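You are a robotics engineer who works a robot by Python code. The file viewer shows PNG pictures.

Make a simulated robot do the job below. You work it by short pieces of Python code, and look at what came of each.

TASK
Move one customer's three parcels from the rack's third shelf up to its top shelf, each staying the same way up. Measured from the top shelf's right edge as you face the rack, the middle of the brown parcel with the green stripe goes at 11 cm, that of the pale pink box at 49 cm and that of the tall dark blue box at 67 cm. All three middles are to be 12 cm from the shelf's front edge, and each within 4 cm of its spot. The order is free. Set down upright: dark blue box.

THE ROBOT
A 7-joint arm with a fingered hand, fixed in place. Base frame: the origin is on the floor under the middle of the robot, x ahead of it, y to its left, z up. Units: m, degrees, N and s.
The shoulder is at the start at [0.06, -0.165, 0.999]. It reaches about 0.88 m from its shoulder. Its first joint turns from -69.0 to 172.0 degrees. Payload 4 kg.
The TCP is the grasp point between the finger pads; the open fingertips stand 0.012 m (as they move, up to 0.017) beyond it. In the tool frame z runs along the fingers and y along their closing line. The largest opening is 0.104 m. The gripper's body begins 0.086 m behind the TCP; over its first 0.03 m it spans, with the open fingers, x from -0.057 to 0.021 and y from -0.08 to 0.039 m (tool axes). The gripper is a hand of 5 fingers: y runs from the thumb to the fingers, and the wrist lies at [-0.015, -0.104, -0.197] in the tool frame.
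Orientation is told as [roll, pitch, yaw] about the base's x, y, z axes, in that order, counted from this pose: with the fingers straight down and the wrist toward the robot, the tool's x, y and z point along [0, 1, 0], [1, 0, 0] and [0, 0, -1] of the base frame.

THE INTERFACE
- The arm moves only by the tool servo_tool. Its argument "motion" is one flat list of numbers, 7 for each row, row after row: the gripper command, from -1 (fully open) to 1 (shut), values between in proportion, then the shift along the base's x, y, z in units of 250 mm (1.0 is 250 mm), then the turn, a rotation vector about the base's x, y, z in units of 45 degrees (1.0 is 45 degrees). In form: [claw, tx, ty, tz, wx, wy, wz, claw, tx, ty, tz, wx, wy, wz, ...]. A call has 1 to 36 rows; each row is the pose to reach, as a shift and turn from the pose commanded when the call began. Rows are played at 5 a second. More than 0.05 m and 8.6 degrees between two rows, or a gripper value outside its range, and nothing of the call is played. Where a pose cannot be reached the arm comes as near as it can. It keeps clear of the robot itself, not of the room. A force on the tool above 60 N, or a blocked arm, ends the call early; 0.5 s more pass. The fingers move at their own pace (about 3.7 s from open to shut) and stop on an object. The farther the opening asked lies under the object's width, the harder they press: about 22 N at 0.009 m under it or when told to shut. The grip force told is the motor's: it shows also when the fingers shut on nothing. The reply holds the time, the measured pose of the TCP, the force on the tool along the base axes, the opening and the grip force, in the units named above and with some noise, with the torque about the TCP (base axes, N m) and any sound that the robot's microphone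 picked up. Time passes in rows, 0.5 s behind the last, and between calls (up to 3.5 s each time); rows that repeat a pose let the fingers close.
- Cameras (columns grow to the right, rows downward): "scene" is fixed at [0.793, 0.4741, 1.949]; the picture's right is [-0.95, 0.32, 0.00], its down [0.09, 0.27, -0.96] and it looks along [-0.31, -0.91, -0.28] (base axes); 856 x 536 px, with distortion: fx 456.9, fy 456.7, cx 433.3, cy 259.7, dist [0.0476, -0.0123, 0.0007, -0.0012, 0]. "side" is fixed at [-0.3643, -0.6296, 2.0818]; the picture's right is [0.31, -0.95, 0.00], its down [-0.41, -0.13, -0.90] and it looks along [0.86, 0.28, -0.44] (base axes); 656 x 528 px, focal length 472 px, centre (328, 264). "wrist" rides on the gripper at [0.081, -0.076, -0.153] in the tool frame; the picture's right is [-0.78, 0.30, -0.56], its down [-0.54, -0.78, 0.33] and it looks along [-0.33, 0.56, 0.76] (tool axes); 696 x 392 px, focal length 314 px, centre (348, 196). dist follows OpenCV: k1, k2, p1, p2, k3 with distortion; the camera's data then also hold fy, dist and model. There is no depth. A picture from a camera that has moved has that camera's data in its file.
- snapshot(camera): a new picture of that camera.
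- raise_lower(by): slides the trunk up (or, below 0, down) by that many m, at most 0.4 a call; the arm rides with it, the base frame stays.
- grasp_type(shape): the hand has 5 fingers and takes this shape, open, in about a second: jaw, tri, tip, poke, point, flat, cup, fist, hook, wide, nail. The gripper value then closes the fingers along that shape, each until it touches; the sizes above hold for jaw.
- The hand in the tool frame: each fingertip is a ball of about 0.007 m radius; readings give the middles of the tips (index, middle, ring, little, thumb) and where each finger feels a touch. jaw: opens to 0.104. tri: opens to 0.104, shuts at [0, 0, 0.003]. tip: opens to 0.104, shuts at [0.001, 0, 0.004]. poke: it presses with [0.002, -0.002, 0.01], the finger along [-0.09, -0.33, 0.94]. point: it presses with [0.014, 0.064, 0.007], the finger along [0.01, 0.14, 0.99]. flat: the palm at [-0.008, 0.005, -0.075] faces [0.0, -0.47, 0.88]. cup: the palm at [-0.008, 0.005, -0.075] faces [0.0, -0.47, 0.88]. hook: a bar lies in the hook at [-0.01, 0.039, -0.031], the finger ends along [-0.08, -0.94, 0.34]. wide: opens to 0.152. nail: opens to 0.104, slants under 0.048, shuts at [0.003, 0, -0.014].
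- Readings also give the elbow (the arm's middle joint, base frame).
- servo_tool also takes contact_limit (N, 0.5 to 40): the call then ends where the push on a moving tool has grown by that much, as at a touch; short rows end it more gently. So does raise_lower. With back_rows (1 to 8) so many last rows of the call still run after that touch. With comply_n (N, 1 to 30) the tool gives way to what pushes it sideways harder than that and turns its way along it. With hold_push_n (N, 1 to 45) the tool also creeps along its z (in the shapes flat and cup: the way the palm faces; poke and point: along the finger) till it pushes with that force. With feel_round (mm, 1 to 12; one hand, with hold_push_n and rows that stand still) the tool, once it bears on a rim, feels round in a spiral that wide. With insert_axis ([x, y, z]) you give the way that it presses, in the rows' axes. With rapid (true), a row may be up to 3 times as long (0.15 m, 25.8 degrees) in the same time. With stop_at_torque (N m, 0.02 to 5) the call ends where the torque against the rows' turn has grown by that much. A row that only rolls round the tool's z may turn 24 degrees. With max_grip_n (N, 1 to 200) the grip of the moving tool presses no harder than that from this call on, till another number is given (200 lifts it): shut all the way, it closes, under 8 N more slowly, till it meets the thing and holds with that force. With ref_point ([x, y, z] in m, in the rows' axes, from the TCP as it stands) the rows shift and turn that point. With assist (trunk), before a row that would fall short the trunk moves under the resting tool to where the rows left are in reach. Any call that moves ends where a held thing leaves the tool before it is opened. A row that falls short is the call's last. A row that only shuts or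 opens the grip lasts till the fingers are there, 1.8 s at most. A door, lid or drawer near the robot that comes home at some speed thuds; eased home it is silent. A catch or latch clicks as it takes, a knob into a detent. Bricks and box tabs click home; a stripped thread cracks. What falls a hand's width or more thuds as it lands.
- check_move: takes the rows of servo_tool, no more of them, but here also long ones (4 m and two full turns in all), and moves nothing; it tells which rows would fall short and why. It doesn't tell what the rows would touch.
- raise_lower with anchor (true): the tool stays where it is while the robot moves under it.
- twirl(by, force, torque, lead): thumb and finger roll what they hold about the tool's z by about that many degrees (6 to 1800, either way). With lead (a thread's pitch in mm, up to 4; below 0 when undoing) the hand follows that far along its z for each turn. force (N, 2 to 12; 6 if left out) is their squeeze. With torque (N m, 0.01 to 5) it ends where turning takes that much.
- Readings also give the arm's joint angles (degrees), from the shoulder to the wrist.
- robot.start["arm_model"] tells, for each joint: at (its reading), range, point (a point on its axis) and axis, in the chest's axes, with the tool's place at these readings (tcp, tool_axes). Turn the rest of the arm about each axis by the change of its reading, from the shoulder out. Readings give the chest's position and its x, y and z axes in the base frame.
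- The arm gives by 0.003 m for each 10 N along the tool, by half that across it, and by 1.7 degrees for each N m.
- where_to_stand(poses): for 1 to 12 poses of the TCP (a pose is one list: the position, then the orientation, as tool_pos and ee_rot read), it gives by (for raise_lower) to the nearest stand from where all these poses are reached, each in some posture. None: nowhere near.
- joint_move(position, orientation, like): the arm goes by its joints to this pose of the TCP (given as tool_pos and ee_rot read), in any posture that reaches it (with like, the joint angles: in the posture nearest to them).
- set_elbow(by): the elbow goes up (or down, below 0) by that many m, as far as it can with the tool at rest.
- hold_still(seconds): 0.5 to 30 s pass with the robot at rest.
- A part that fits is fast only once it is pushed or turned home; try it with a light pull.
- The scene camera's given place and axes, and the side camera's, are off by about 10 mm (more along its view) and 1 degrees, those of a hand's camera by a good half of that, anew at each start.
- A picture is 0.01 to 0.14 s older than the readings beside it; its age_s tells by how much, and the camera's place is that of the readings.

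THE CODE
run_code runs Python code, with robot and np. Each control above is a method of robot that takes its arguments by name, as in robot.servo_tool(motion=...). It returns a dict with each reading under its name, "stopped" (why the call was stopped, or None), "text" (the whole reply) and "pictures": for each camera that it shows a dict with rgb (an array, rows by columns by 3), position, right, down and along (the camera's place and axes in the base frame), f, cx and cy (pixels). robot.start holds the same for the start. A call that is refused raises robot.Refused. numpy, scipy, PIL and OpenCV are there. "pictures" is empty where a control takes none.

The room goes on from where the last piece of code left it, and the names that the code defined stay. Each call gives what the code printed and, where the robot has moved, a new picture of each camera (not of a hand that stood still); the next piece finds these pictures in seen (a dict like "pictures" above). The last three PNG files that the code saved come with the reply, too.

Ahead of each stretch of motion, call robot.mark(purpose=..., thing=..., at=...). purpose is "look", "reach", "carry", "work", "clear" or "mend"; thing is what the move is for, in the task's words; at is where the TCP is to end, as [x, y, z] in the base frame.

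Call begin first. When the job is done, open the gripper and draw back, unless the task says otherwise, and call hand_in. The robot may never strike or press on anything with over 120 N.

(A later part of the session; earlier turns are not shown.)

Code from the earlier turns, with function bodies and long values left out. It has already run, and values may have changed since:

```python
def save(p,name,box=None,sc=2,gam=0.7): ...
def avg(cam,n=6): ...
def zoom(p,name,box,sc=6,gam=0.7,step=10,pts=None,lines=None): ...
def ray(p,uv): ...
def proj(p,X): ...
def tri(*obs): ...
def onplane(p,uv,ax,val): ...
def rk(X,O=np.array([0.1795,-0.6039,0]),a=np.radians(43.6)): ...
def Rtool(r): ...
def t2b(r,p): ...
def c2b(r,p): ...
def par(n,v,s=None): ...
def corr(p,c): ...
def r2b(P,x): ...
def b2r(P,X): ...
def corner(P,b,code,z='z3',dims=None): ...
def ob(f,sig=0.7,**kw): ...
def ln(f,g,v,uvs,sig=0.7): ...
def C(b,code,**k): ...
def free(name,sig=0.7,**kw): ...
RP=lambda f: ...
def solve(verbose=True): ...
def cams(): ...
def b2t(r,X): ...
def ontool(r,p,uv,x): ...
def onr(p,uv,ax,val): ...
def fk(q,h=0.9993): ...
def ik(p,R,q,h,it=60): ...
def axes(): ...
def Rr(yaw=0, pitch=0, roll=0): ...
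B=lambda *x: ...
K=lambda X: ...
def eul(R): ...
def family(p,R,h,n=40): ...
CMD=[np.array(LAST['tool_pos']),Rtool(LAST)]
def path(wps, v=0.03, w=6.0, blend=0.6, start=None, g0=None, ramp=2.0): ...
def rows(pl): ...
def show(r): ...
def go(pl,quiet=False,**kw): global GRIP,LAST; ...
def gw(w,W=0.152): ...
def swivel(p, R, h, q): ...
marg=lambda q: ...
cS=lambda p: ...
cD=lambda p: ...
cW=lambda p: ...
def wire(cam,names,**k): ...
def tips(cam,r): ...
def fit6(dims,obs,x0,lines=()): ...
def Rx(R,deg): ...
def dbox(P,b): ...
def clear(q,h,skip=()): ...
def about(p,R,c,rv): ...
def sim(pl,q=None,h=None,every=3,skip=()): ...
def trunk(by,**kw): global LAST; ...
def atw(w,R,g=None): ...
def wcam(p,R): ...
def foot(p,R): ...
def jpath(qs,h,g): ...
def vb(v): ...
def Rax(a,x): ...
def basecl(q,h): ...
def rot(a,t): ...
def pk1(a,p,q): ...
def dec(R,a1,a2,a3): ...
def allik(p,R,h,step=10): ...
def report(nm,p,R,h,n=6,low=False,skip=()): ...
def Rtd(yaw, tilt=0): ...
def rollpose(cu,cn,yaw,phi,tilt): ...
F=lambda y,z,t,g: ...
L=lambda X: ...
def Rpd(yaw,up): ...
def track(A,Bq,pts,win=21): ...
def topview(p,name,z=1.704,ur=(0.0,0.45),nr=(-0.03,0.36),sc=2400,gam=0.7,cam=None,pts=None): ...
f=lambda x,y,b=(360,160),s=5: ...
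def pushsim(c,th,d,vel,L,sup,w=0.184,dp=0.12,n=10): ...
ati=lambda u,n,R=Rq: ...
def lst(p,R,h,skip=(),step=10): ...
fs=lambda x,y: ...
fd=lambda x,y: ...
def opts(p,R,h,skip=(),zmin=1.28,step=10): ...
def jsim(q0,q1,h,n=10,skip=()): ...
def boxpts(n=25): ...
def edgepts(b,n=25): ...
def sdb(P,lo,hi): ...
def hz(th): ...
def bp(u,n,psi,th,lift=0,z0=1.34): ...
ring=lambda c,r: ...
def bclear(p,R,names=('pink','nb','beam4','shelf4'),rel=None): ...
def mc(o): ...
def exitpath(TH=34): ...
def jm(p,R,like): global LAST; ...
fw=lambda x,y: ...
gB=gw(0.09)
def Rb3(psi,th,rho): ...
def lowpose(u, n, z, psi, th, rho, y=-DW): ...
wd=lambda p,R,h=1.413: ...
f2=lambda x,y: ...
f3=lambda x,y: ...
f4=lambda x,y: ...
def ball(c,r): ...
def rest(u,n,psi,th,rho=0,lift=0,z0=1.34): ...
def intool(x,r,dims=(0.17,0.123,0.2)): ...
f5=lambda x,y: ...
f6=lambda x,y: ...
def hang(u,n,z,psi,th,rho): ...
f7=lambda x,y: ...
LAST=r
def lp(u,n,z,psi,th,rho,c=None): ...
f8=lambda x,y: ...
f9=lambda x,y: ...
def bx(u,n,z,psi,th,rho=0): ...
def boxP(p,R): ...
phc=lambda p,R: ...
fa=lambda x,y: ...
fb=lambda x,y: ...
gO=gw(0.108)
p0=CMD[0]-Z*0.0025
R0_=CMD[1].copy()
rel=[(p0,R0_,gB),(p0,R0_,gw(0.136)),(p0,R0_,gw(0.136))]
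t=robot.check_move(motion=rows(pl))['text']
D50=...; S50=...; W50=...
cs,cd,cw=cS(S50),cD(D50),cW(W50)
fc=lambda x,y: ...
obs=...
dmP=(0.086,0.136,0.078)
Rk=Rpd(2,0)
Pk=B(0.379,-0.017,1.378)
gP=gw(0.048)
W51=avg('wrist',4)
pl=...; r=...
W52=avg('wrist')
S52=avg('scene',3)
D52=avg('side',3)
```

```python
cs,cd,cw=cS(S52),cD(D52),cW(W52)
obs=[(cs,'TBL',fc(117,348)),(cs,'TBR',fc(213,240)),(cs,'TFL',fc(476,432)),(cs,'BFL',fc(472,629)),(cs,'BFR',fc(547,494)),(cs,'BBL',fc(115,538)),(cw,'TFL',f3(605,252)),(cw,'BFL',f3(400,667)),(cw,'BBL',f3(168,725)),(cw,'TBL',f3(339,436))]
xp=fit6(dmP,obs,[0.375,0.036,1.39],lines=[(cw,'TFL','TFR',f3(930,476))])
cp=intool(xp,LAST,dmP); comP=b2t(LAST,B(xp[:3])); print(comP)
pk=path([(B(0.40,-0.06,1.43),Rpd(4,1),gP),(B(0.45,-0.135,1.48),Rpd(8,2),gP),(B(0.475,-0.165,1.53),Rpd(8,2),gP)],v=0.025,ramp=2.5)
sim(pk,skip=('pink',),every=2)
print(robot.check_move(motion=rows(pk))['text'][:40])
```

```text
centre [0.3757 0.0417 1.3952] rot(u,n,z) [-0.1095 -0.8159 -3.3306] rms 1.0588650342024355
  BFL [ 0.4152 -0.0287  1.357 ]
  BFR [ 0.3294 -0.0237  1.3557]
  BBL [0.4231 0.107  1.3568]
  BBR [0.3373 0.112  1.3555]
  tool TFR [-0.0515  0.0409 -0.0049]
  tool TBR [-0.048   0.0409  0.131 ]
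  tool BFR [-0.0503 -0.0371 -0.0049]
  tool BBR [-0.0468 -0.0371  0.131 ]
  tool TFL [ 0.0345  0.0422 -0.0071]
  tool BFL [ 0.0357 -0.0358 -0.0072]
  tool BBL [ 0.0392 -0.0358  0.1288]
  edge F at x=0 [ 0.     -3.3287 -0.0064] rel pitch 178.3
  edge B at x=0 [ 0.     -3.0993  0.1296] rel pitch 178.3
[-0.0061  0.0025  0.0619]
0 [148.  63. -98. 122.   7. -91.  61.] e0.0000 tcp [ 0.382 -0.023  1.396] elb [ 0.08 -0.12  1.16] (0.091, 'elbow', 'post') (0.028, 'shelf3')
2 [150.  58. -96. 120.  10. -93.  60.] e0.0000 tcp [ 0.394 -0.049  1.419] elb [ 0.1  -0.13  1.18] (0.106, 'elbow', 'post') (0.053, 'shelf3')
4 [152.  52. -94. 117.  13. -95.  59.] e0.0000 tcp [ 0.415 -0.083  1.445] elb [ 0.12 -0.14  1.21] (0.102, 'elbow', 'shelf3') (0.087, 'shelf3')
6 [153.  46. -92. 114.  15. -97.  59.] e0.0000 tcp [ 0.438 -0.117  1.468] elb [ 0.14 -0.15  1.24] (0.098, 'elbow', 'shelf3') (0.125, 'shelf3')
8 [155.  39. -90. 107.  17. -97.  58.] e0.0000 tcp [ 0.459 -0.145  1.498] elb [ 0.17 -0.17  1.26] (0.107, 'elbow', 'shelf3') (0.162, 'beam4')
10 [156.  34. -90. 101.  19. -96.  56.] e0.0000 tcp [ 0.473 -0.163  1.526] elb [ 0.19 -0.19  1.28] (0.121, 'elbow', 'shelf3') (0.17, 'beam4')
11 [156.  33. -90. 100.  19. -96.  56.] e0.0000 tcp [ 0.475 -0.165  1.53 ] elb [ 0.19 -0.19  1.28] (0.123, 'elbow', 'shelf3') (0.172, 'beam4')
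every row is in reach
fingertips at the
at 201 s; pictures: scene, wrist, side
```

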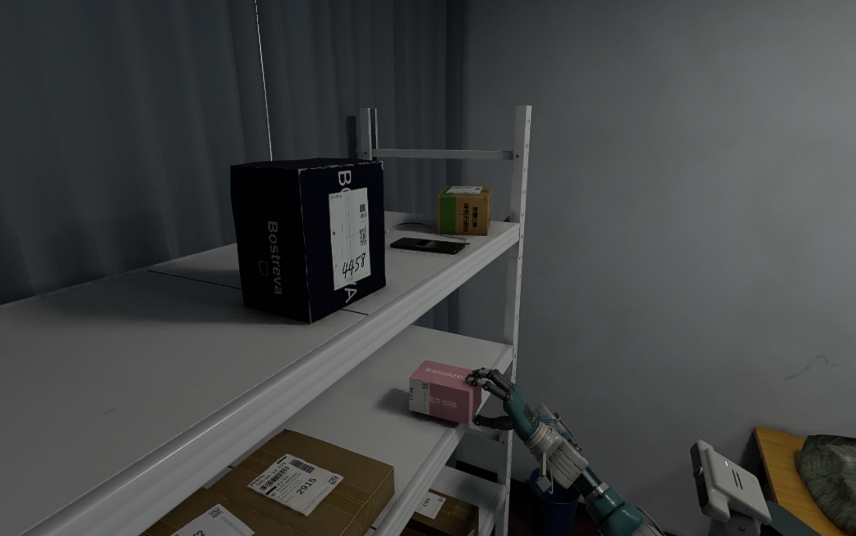

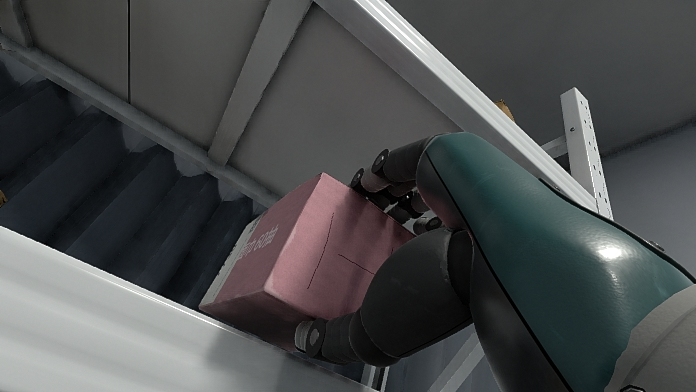

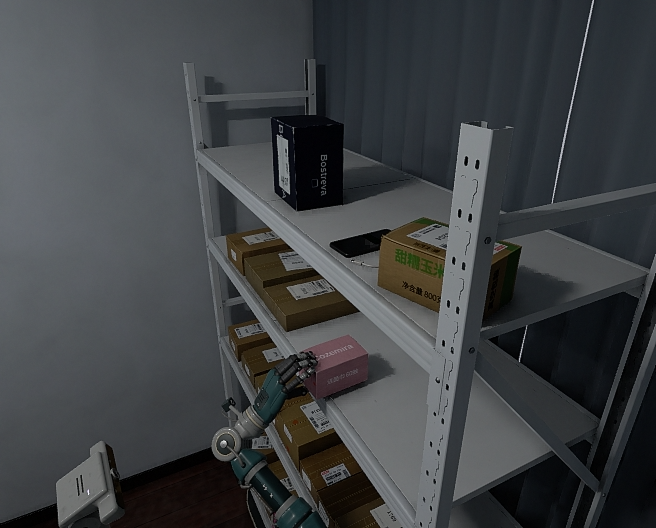

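```python
pk=path([(B(0.40,-0.055,1.435),Rpd(3,1),gP),(B(0.45,-0.14,1.51),Rpd(4,2),gP),(B(0.48,-0.168,1.59),Rpd(4,2),gP)],v=0.025,ramp=2.5,blend=1.0)
TQ=[(323,173),(338,254),(307,288),(333,213),(265,290),(262,243)]
t=robot.check_move(motion=rows(pk))['text']; print(t[:40])
if t.startswith('every'):
    r=go(pk,quiet=True)
    W53=avg('wrist',4); tr=track(W52,W53,TQ,21); print(tr)
    if not r['stopped'] and np.median(np.linalg.norm(tr,axis=1))<4 and r['grip_force']>15:
        r=trunk(0.175)
    W54=avg('wrist');S54=avg('scene',3);D54=avg('side',3); print(track(W52,W54,TQ,21))
    zoom(W54,'b.png',(150,100,500,392),sc=3.5,gam=0.6,step=20)
    zoom(S54,'c.png',(400,160,640,340),sc=5,gam=0.6,step=20,pts=proj(cS(S54),[t2b(r,c) for c in cp.values()]))
```

```text
every row is in reach
fingertips at the 
t 205.2 tcp [ 0.4779 -0.168   1.5898] F [0.2, -0.1, -2.3] T [0.07, 0.09, 0.02] w 0.0757 21.5 q [153.8, 24.9, -82.4, 84.1, 13.6, -92.5, 45.8]
[[-0.27, 0.65], [0.41, 1.25], [0.29, 1.53], [-0.03, 0.7], [0.3, 1.81], [16.24, -24.79]]
time: 207.9
tool_pos: [0.3988, -0.1455, 1.7659]
ee_rot: [177.2, -88.1, 142.2]
contact_force: [-0.7, -1.1, -2.4]
torque: [0.1, 0.08, -0.01]
grip_width: 0.0781
grip_force: 22.2
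shape: wide
fingertips: [[0.006, 0.044, 0.0053], [-0.0098, 0.0442, 0.004], [-0.028, 0.044, 0.0004], [-0.0429, 0.0435, -0.0133], [0.0003, -0.0439, 0.0034]]
touch: [[0.006, 0.0398, 0.0045], [-0.0109, 0.0386, 0.0045], [-0.028, 0.0388, -0.0007], [-0.0426, 0.0386, -0.0091], [0.0004, -0.0386, 0.0033]]
joint angles: [154.0, 24.8, -82.6, 83.8, 13.8, -92.3, 45.8]
elbow: [0.1988, -0.2912, 1.4755]
trunk travel left (down, up): [-0.685, 0.225]
chest position: [0.0016, -0.0026, 1.189]
chest axes: [[1.0, 0.0, -0.0017], [0.0, 1.0, 0.002], [0.0017, -0.002, 1.0]]
  rack tcp [ 0.4799 -0.1683  1.7659] elbow [ 0.2356 -0.2077  1.4755]
[[-0.32, 0.65], [0.38, 1.05], [0.37, 1.31], [0.12, 0.92], [0.39, 1.62], [0.74, 1.33]]
at 208 s; pictures: scene, wrist, side, b.png, c.png
```

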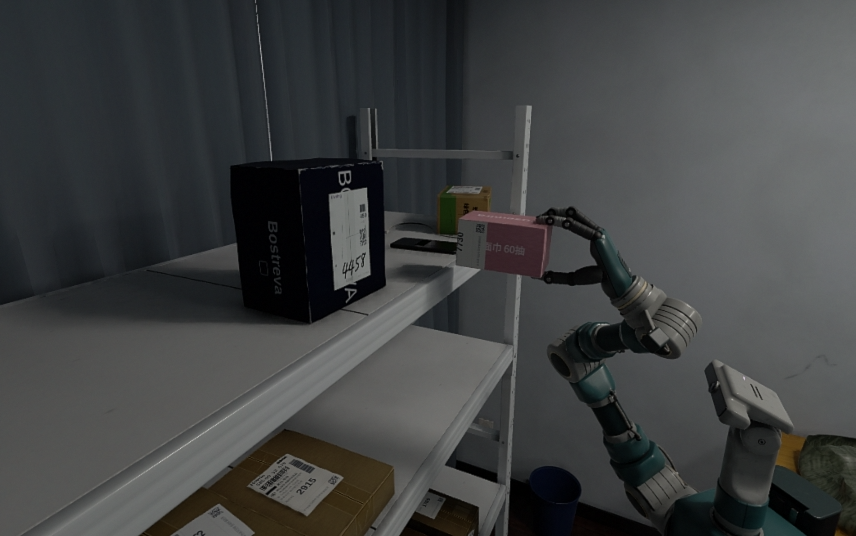

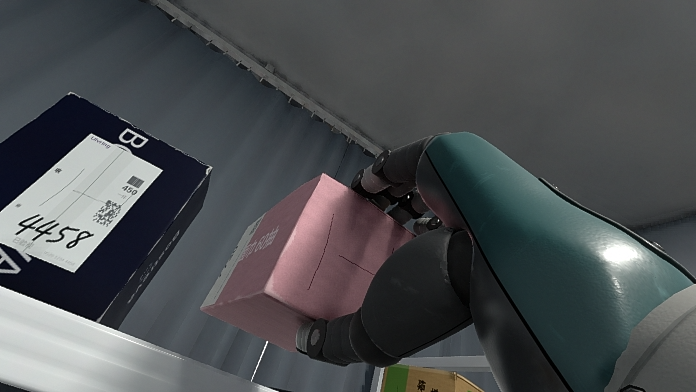

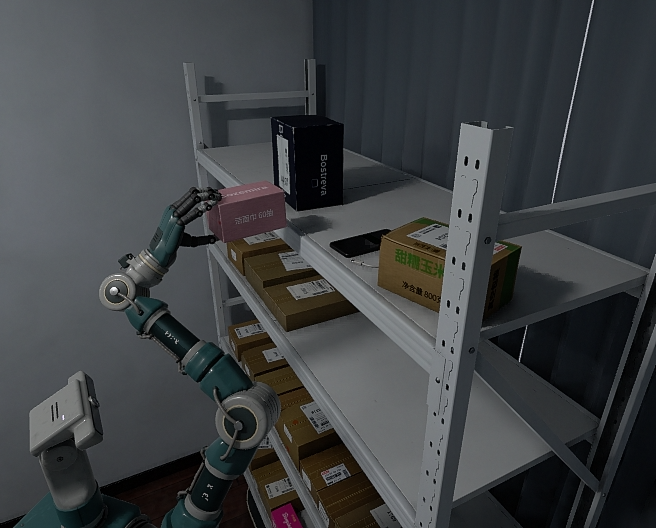

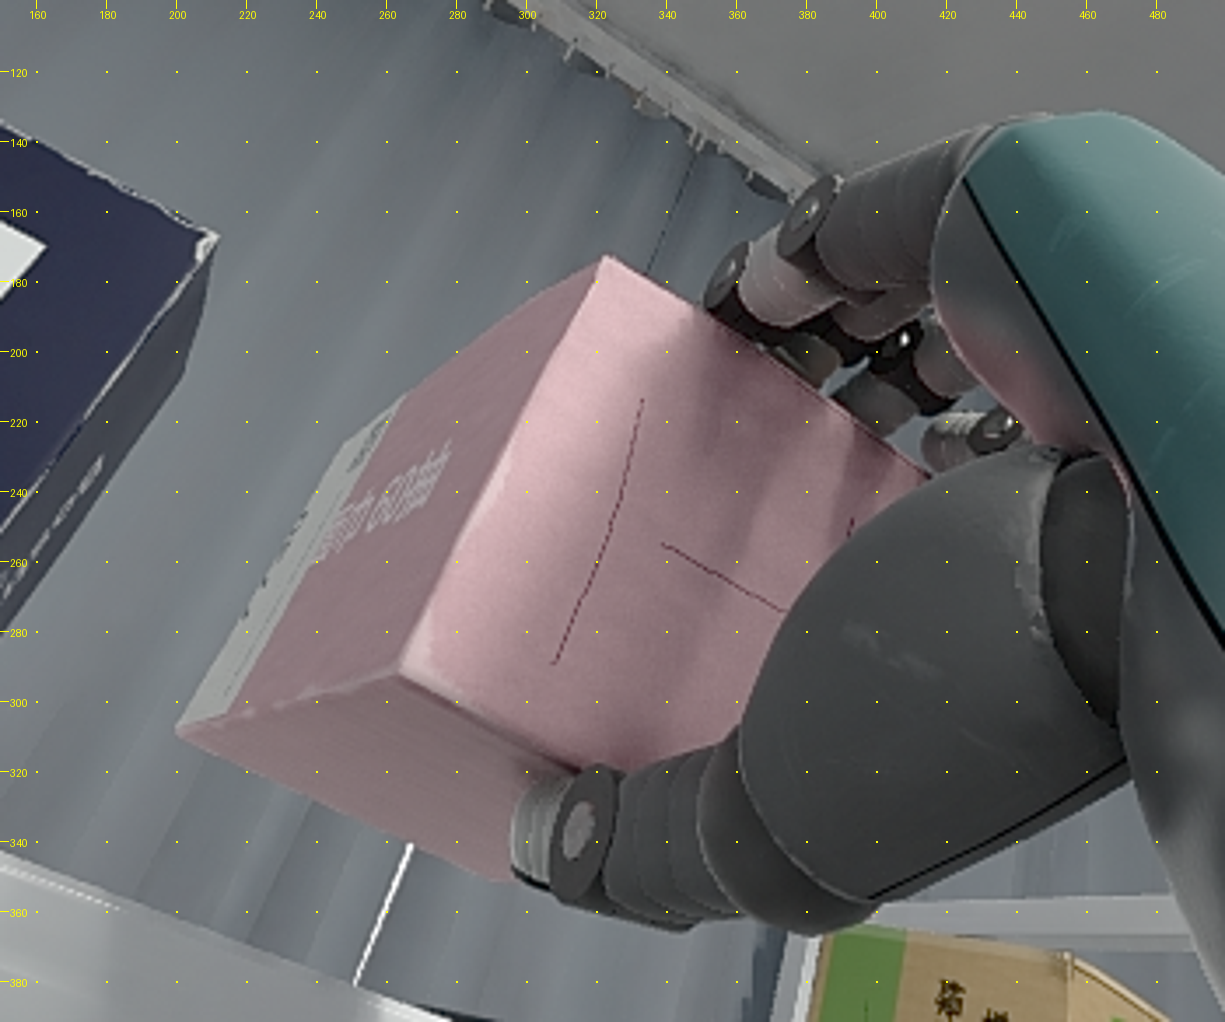

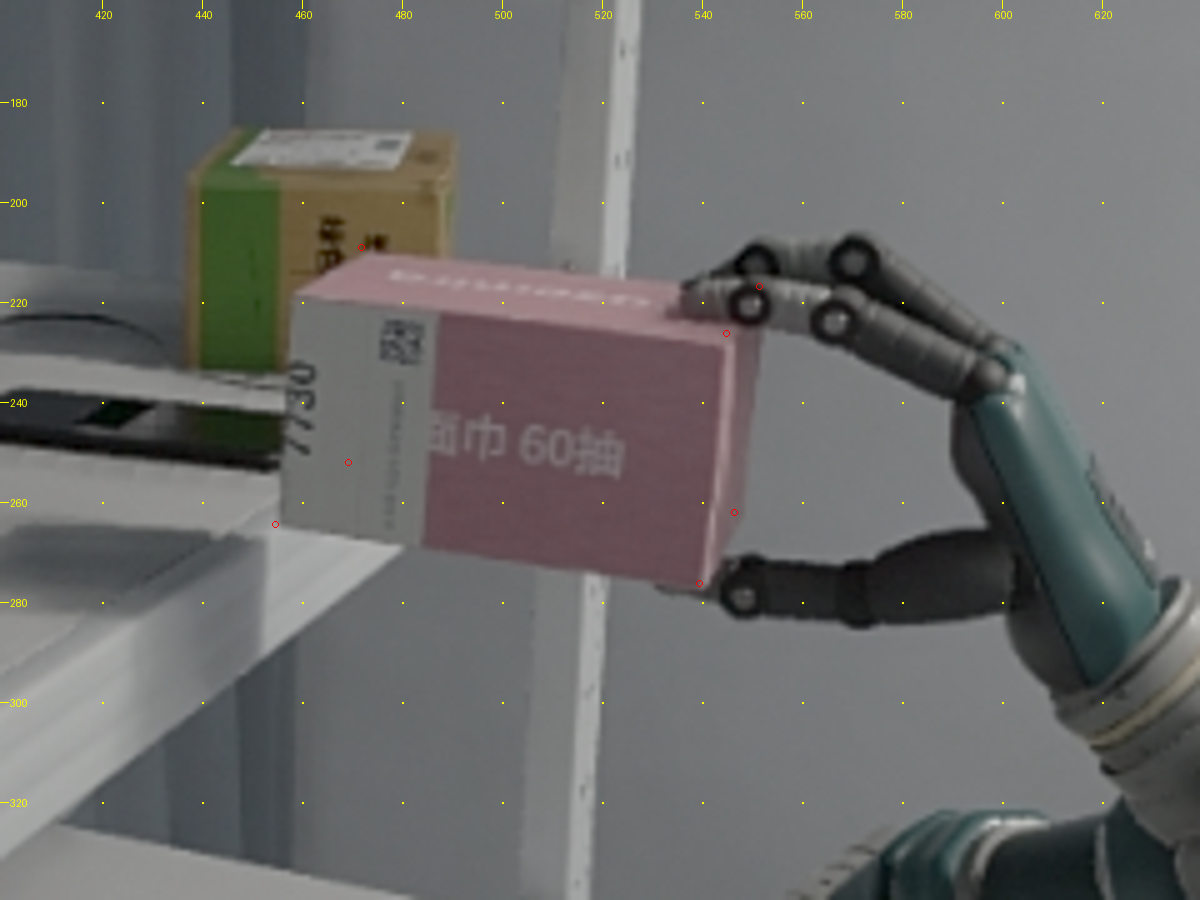

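```python
Rk=Rpd(-1.2,0); Pp=B(0.4975,-0.018,1.739)
pl=path([(B(0.496,-0.028,1.753),Rpd(-1,1),gP),(Pp,Rk,gP)],v=0.016,ramp=3,blend=0.7)
pl+=pl[-1:]
print(sim(pl,skip=('pink',),every=20))
t=robot.check_move(motion=rows(pl))['text']; print(t[:40])
if t.startswith('every'):
    r=go(pl)
    W55=avg('wrist');S55=avg('scene',4);D55=avg('side',4); print(track(W54,W55,TQ,21))
    zoom(S55,'b.png',(340,160,580,340),sc=5,gam=0.6,step=20,pts=proj(cS(S55),[t2b(r,c) for c in cp.values()]))
    zoom(D55,'c.png',(220,130,400,290),sc=6,gam=0.6,step=20,pts=proj(cD(D55),[t2b(r,c) for c in cp.values()]))
```

```text
0 [153.  25. -83.  84.  13. -92.  46.] e0.0001 tcp [ 0.48  -0.165  1.765] elb [ 0.23 -0.21  1.47] (0.174, 'elbow', 'shelf3') (0.167, 'beam4')
13 [144.  30. -89.  76.   6. -80.  52.] e0.0000 tcp [ 0.498 -0.018  1.739] elb [ 0.24 -0.16  1.44] (0.11, 'flange', 'beam4') (0.023, 'beam4')
0.11
every row is in reach
fingertips at the 
time: 211.1
tool_pos: [0.5162, -0.2375, 1.741]
ee_rot: [95.7, -89.9, -141.6]
contact_force: [-0.9, 1.4, 1.8]
torque: [0.07, 0.1, 0.04]
grip_width: 0.0754
grip_force: 21.9
shape: wide
fingertips: [[0.006, 0.044, 0.0053], [-0.0107, 0.0454, 0.0042], [-0.0278, 0.0452, -0.0002], [-0.0426, 0.0435, -0.0131], [-0.0005, -0.0438, 0.0032]]
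touch: [[0.0059, 0.0402, 0.0048], [-0.0109, 0.0395, 0.0041], [-0.0283, 0.0403, -0.0007], [-0.0426, 0.0402, -0.0092], [-0.0001, -0.0392, 0.0035]]
joint angles: [144.8, 30.1, -88.7, 75.7, 5.9, -81.1, 51.7]
elbow: [0.2345, -0.3189, 1.4371]
joints allow a turn about the tool's z of: [70.0, -110.0]
trunk travel left (down, up): [-0.685, 0.225]
chest position: [0.0014, -0.0027, 1.1894]
chest axes: [[1.0, 0.0, -0.0015], [0.0, 1.0, 0.0021], [0.0015, -0.0021, 1.0]]
  rack tcp [ 0.4972 -0.0202  1.741 ] elbow [ 0.2411 -0.1629  1.4371]
[[0.78, -0.26], [-6.04, -4.29], [-8.95, -6.17], [-4.7, -4.25], [2.36, 1.24], [-0.17, -0.2]]
at 211 s; pictures: scene, wrist, side, b.png, c.png
```

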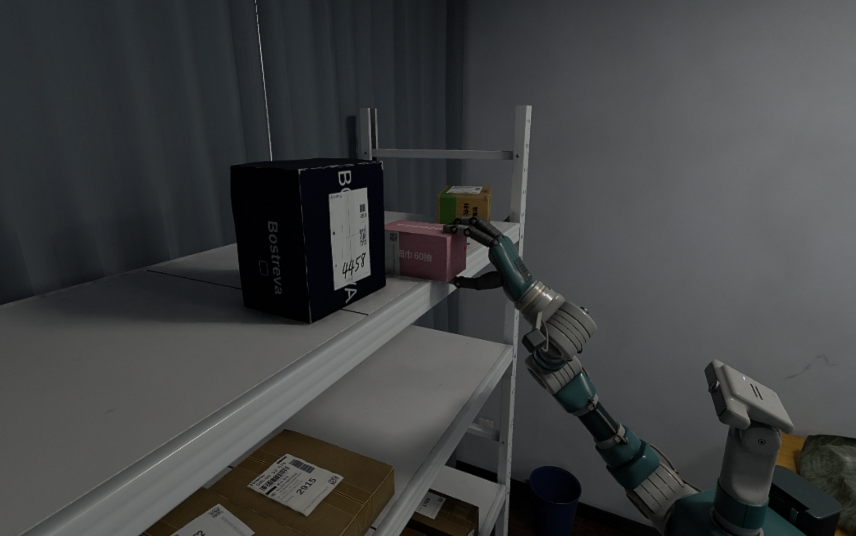

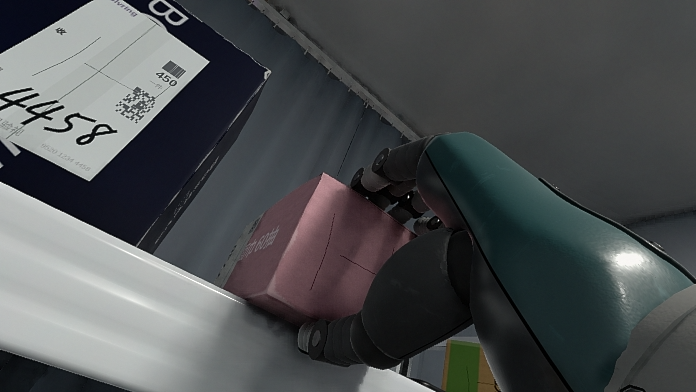

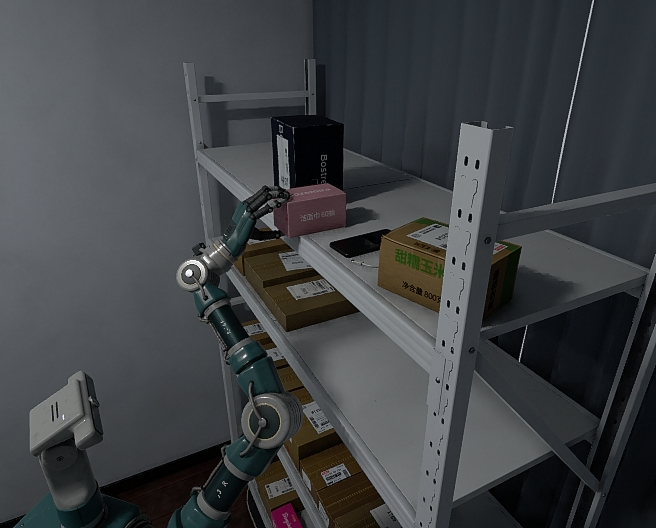

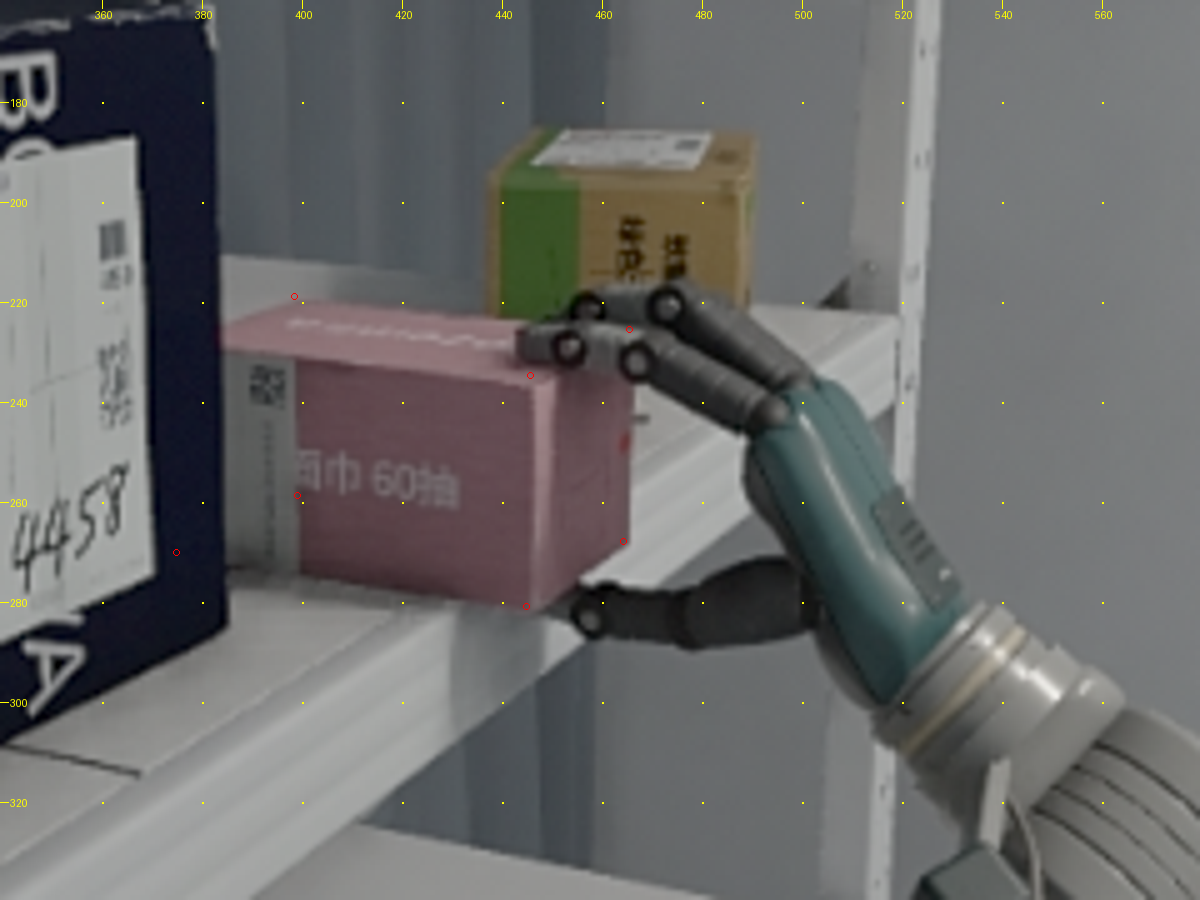

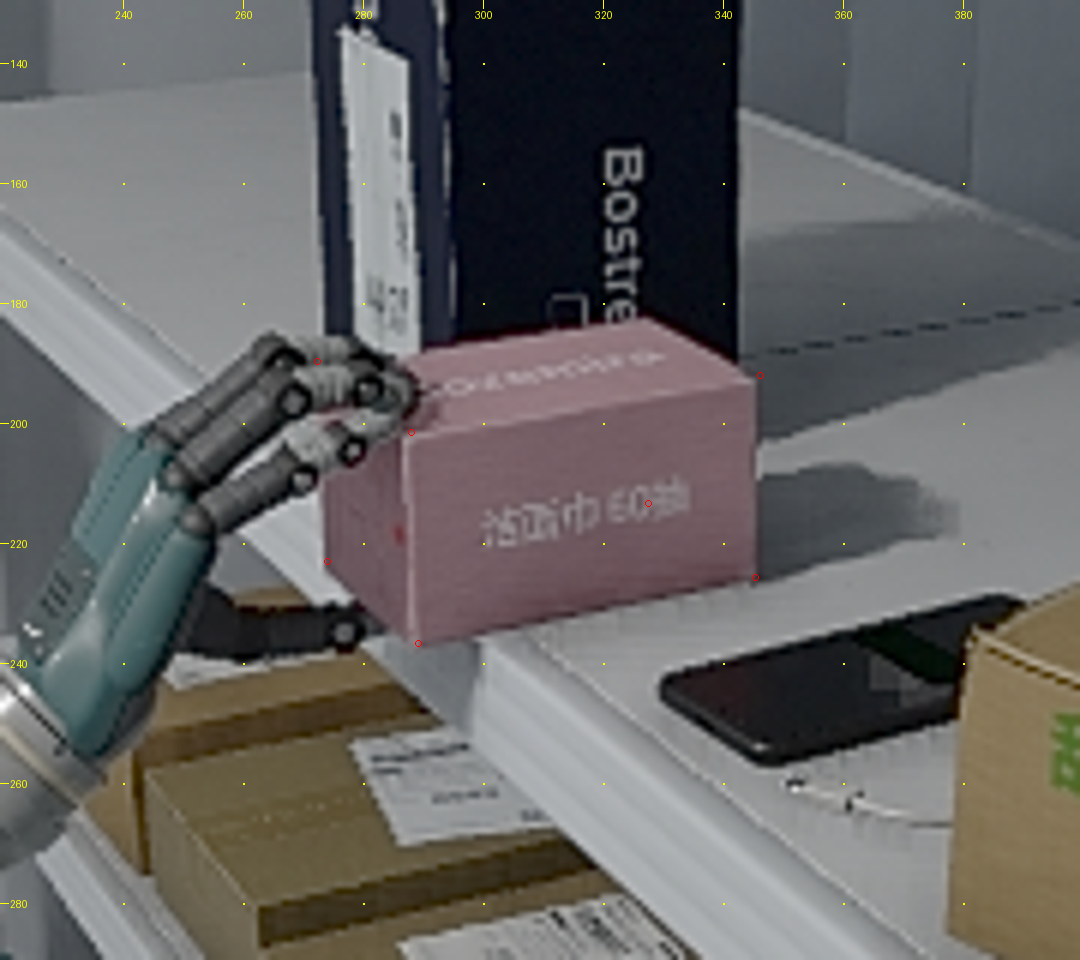

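```python
gQ=gw(0.097)
rel=[(Pp,Rk,gQ),(Pp,Rk,gQ)]
pl=rel+path([(B(0.495,-0.05,1.739),Rk,gQ),(B(0.492,-0.053,1.765),Rk,gQ),(B(0.49,-0.047,1.789),Rpd(0,0),gQ)],v=0.012,start=(Pp,Rk),g0=gQ,blend=0.6)
print(np.round([K(p+R@[0,-0.056,0.002]) for p,R,g in pl],3))
robot.mark(purpose='clear',thing='pale pink box',at=[float(x) for x in pl[-1][0]])
r=go(pl)
W56=avg('wrist');S56=avg('scene',4);D56=avg('side',4)
zoom(W56,'a.png',(100,100,450,392),sc=3.5,gam=0.6,step=20)
zoom(S56,'b.png',(340,160,580,340),sc=5,gam=0.6,step=20,pts=tips(cS(S56),r))
zoom(D56,'c.png',(220,130,400,290),sc=6,gam=0.6,step=20,pts=tips(cD(D56),r))
```

```text
[[ 0.497 -0.016  1.683]
 [ 0.497 -0.016  1.683]
 [ 0.497 -0.019  1.683]
 [ 0.497 -0.028  1.683]
 [ 0.496 -0.039  1.683]
 [ 0.494 -0.047  1.688]
 [ 0.493 -0.05   1.698]
 [ 0.492 -0.05   1.71 ]
 [ 0.491 -0.048  1.721]
 [ 0.49  -0.046  1.73 ]
 [ 0.49  -0.045  1.733]]
time: 214.7
tool_pos: [0.4897, -0.2251, 1.791]
ee_rot: [-30.6, -89.8, -14.1]
contact_force: [0.2, 0.6, 0.9]
torque: [-0.02, 0.04, 0.01]
grip_width: 0.096
grip_force: 0.2
shape: wide
fingertips: [[0.0051, 0.0548, 0.0035], [-0.0115, 0.056, 0.0038], [-0.0283, 0.056, -0.0004], [-0.0433, 0.0551, -0.0177], [0.0002, -0.0561, 0.0036]]
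joint angles: [148.8, 25.2, -86.1, 67.2, 9.6, -77.5, 46.3]
elbow: [0.2223, -0.2935, 1.4603]
joints allow a turn about the tool's z of: [60.0, -90.0]
trunk travel left (down, up): [-0.685, 0.225]
chest position: [0.0023, -0.0037, 1.1901]
chest axes: [[1.0, 0.0, -0.0017], [0.0, 1.0, 0.0024], [0.0017, -0.0024, 1.0]]
  rack tcp [ 0.4874 -0.0477  1.791 ] elbow [ 0.2505 -0.1894  1.4603]
at 215 s; pictures: scene, wrist, side, a.png, b.png, c.png
```

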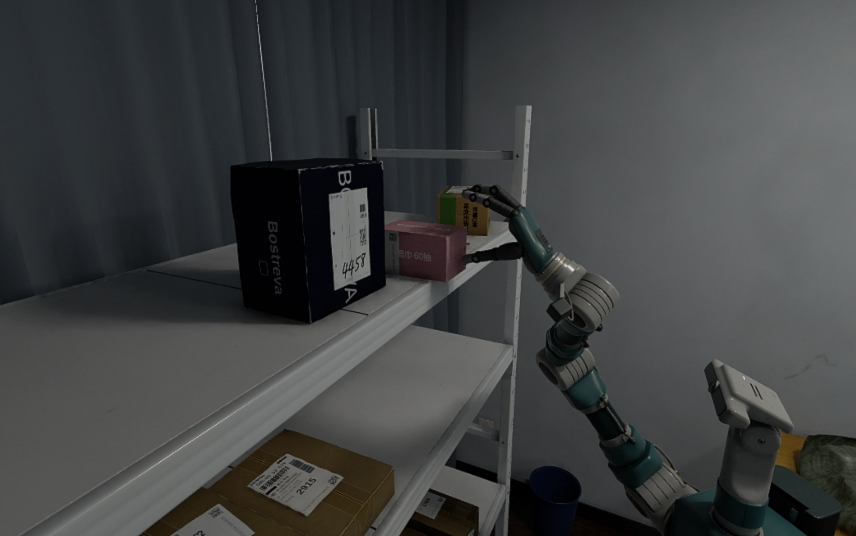

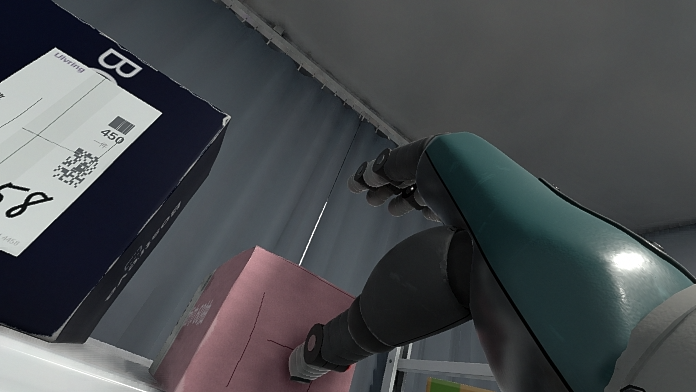

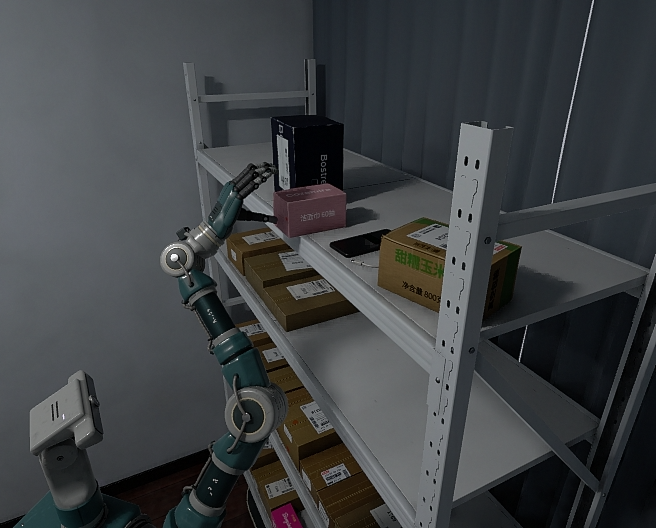

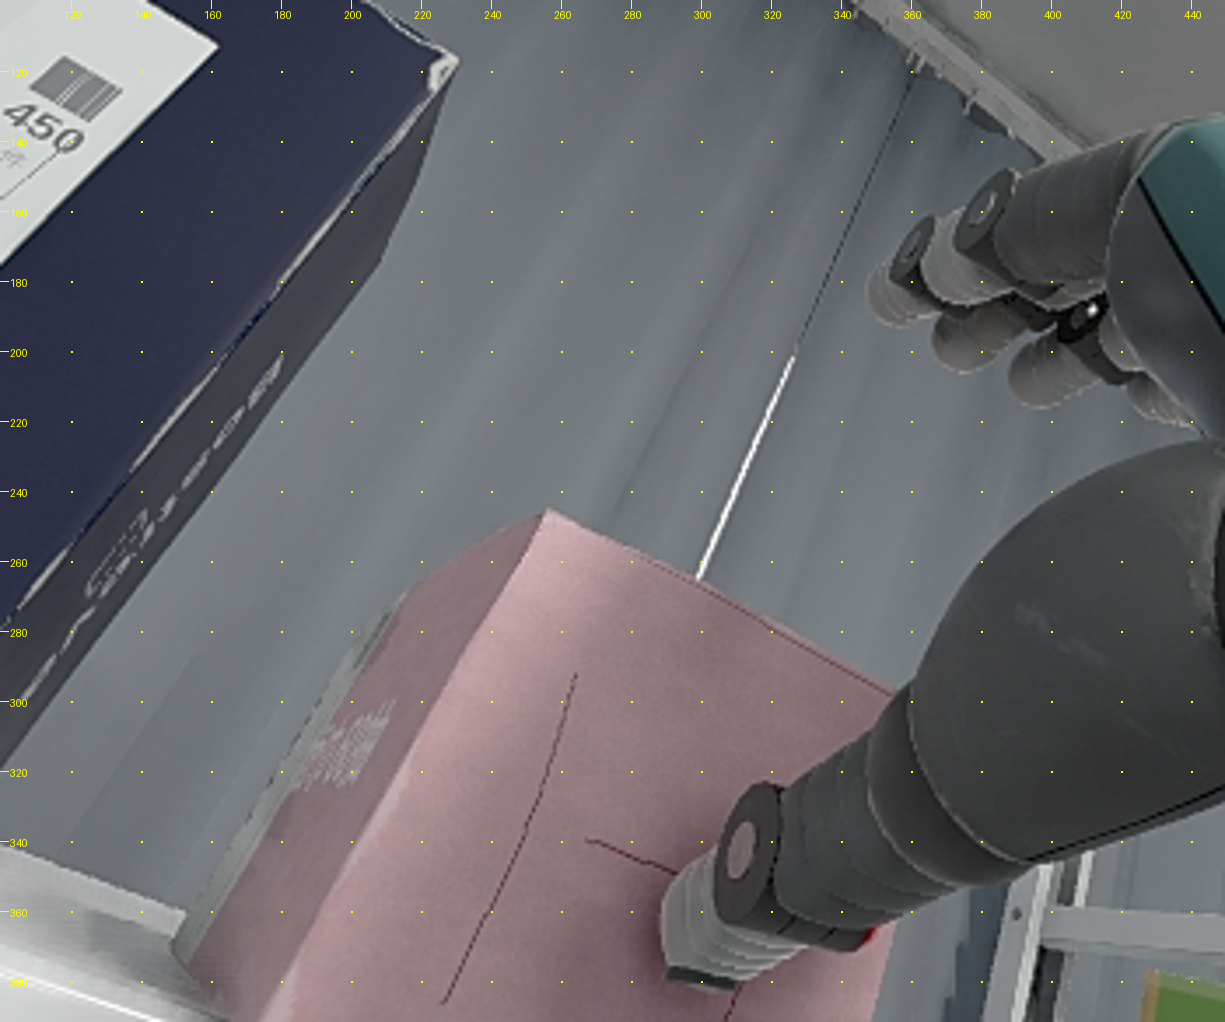

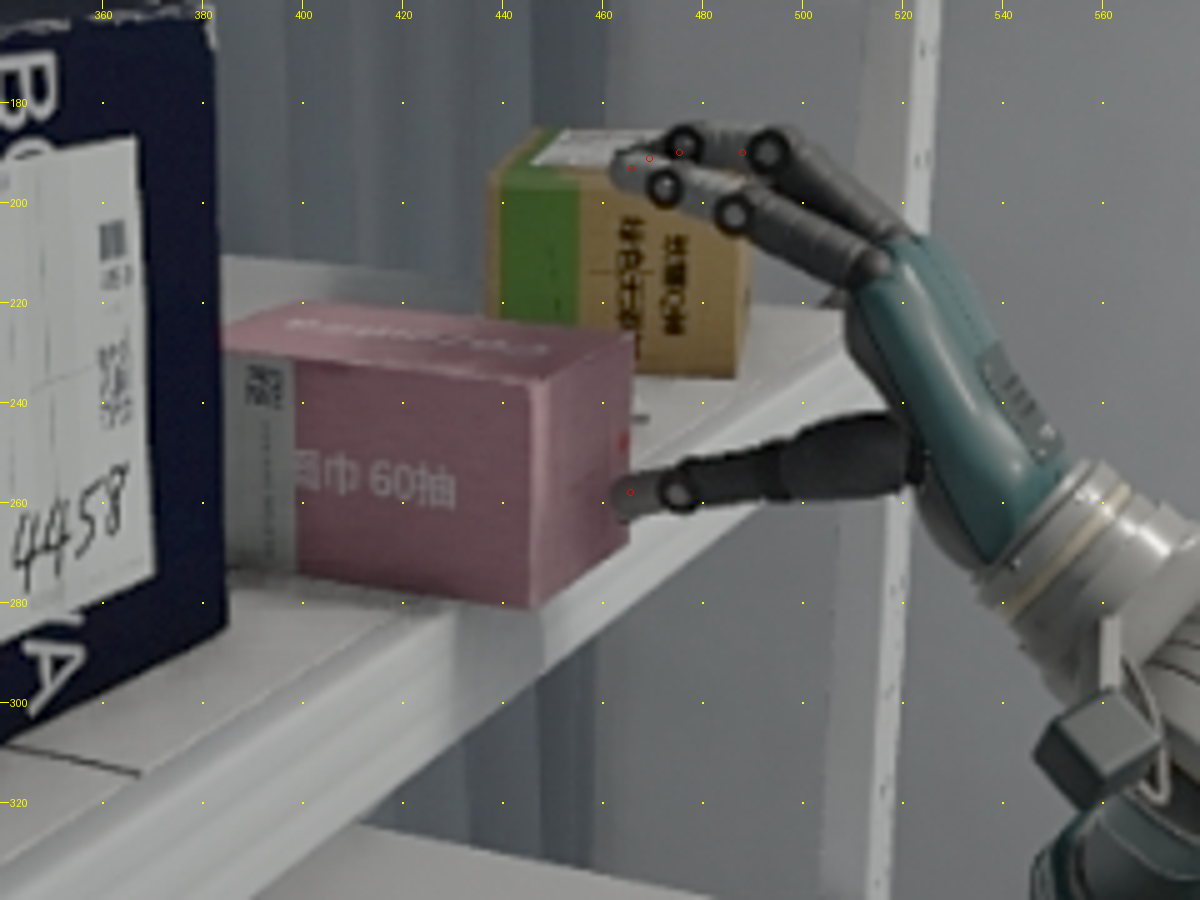

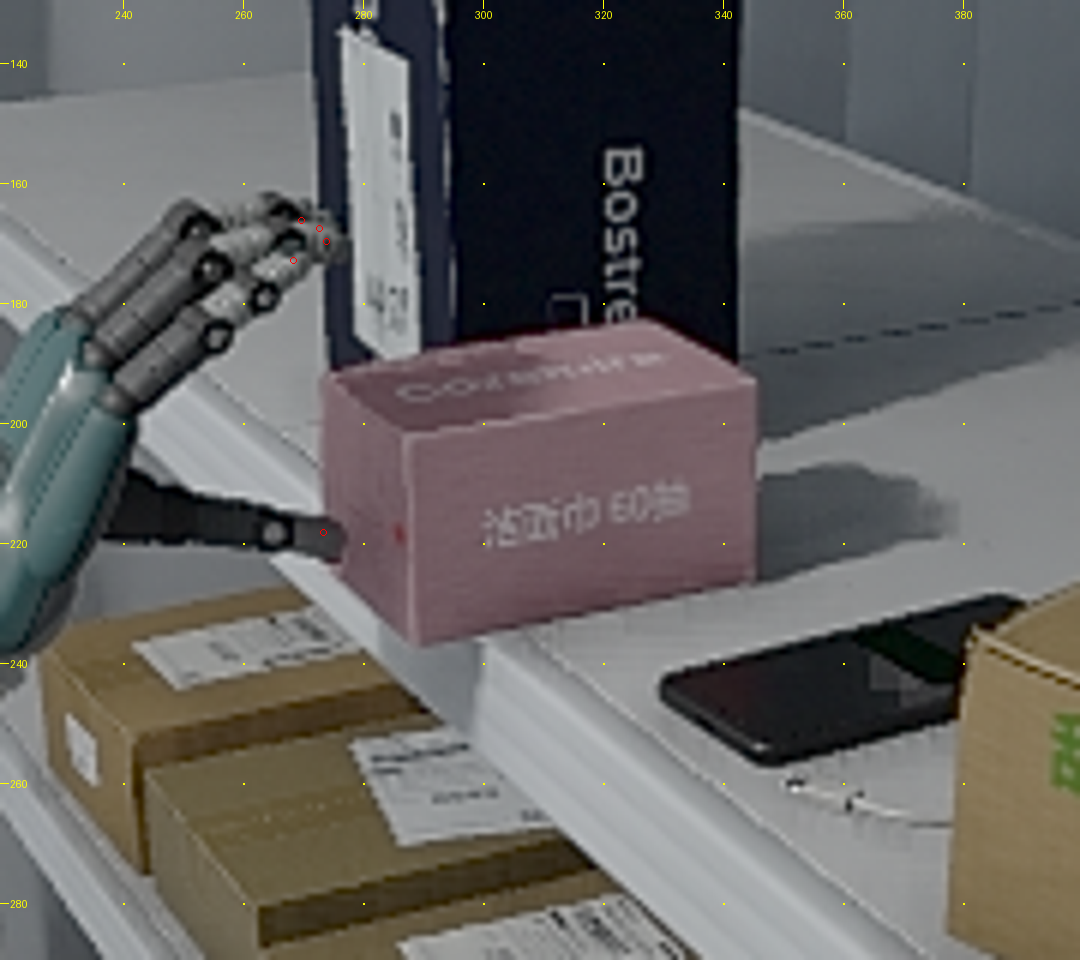

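```python
cs,cd,cw=cS(S56),cD(D56),cW(W56)
fe=lambda x,y:f(x,y,(340,160),5); fg=lambda x,y:f(x,y,(220,130),6); fh=lambda x,y:f(x,y,(100,100),3.5)
xp=fit6((0.086,0.136,0.077),[(cs,'TFL',fe(532,381)),(cs,'BFL',fe(529,610)),(cs,'TFR',fe(634,333)),(cs,'BFR',fe(629,543)),(cs,'TBR',fe(297,300)),(cd,'TFL',fg(319,371)),(cd,'TFR',fg(405,437)),(cd,'BFR',fg(414,649)),(cd,'BBR',fg(756,580)),(cd,'TBR',fg(758,379)),(cd,'TBL',fg(648,317)),(cw,'TFL',fh(547,508))],[0.49,0.04,1.74],lines=[(cw,'TFR','BFR',fh(880,980)),(cw,'TFL','BFL',fh(262,1018))])
uu=float(np.clip(xp[0],0.484,0.496))+0.001
pl=path([(B(uu,-0.036,1.789),Rpd(0,0),gQ),(B(uu,0.0425,1.789),Rpd(0,0),gQ)],v=0.009)
print(sim(pl,skip=('pink',),every=20))
t=robot.check_move(motion=rows(pl))['text']; print(t[:40])
if t.startswith('every') and abs(xp[0]-0.49)<0.008:
    robot.mark(purpose='work',thing='pale pink box',at=[float(x) for x in pl[-1][0]])
    r=go(pl)
    W57=avg('wrist');S57=avg('scene',4);D57=avg('side',4)
    zoom(W57,'a.png',(100,100,450,392),sc=3.5,gam=0.6,step=20)
    zoom(S57,'b.png',(340,160,580,340),sc=5,gam=0.6,step=20,pts=tips(cS(S57),r))
    zoom(D57,'c.png',(220,130,400,290),sc=6,gam=0.6,step=20,pts=tips(cD(D57),r))
```

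```text
centre [0.4882 0.0413 1.7417] rot(u,n,z) [ 0.5282 -0.4443 -0.0694] rms 0.5338511277748684
  BFL [ 0.5314 -0.0264  1.7029]
  BFR [ 0.4454 -0.0263  1.7022]
  BBL [0.5316 0.1095 1.7041]
  BBR [0.4456 0.1097 1.7035]
0 [148.  25. -86.  66.   9. -77.  47.] e0.0001 tcp [ 0.49  -0.045  1.789] elb [ 0.25 -0.19  1.46] (0.139, 'flange', 'beam4') (0.05, 'beam4')
11 [144.  26. -88.  55.   6. -64.  50.] e0.0000 tcp [0.489 0.042 1.789] elb [ 0.26 -0.17  1.44] (0.054, 'flange', 'beam4') (0.0, 'shelf4')
0.054
every row is in reach
fingertips at the 
time: 217.4
tool_pos: [0.5528, -0.2881, 1.7893]
ee_rot: [-3.9, -89.8, -40.9]
contact_force: [-0.6, 0.0, 0.9]
torque: [0.02, 0.04, 0.02]
grip_width: 0.095
grip_force: 0.0
shape: wide
fingertips: [[0.0051, 0.0548, 0.0035], [-0.0115, 0.056, 0.0038], [-0.0283, 0.056, -0.0004], [-0.0433, 0.0551, -0.0177], [0.0004, -0.0568, 0.0032]]
touch: [-, -, -, -, [-0.0001, -0.0569, 0.0098]]
joint angles: [144.8, 26.1, -88.0, 55.7, 7.1, -64.5, 49.4]
elbow: [0.2396, -0.2966, 1.4469]
joints allow a turn about the tool's z of: [40.0, -70.0]
trunk travel left (down, up): [-0.685, 0.225]
chest position: [0.0023, -0.0038, 1.189]
chest axes: [[1.0, 0.0, -0.0019], [0.0, 1.0, 0.0022], [0.0019, -0.0022, 1.0]]
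  rack tcp [0.4871 0.0415 1.7893] elbow [ 0.2605 -0.175   1.4469]
at 217 s; pictures: scene, wrist, side, a.png, b.png, c.png
```

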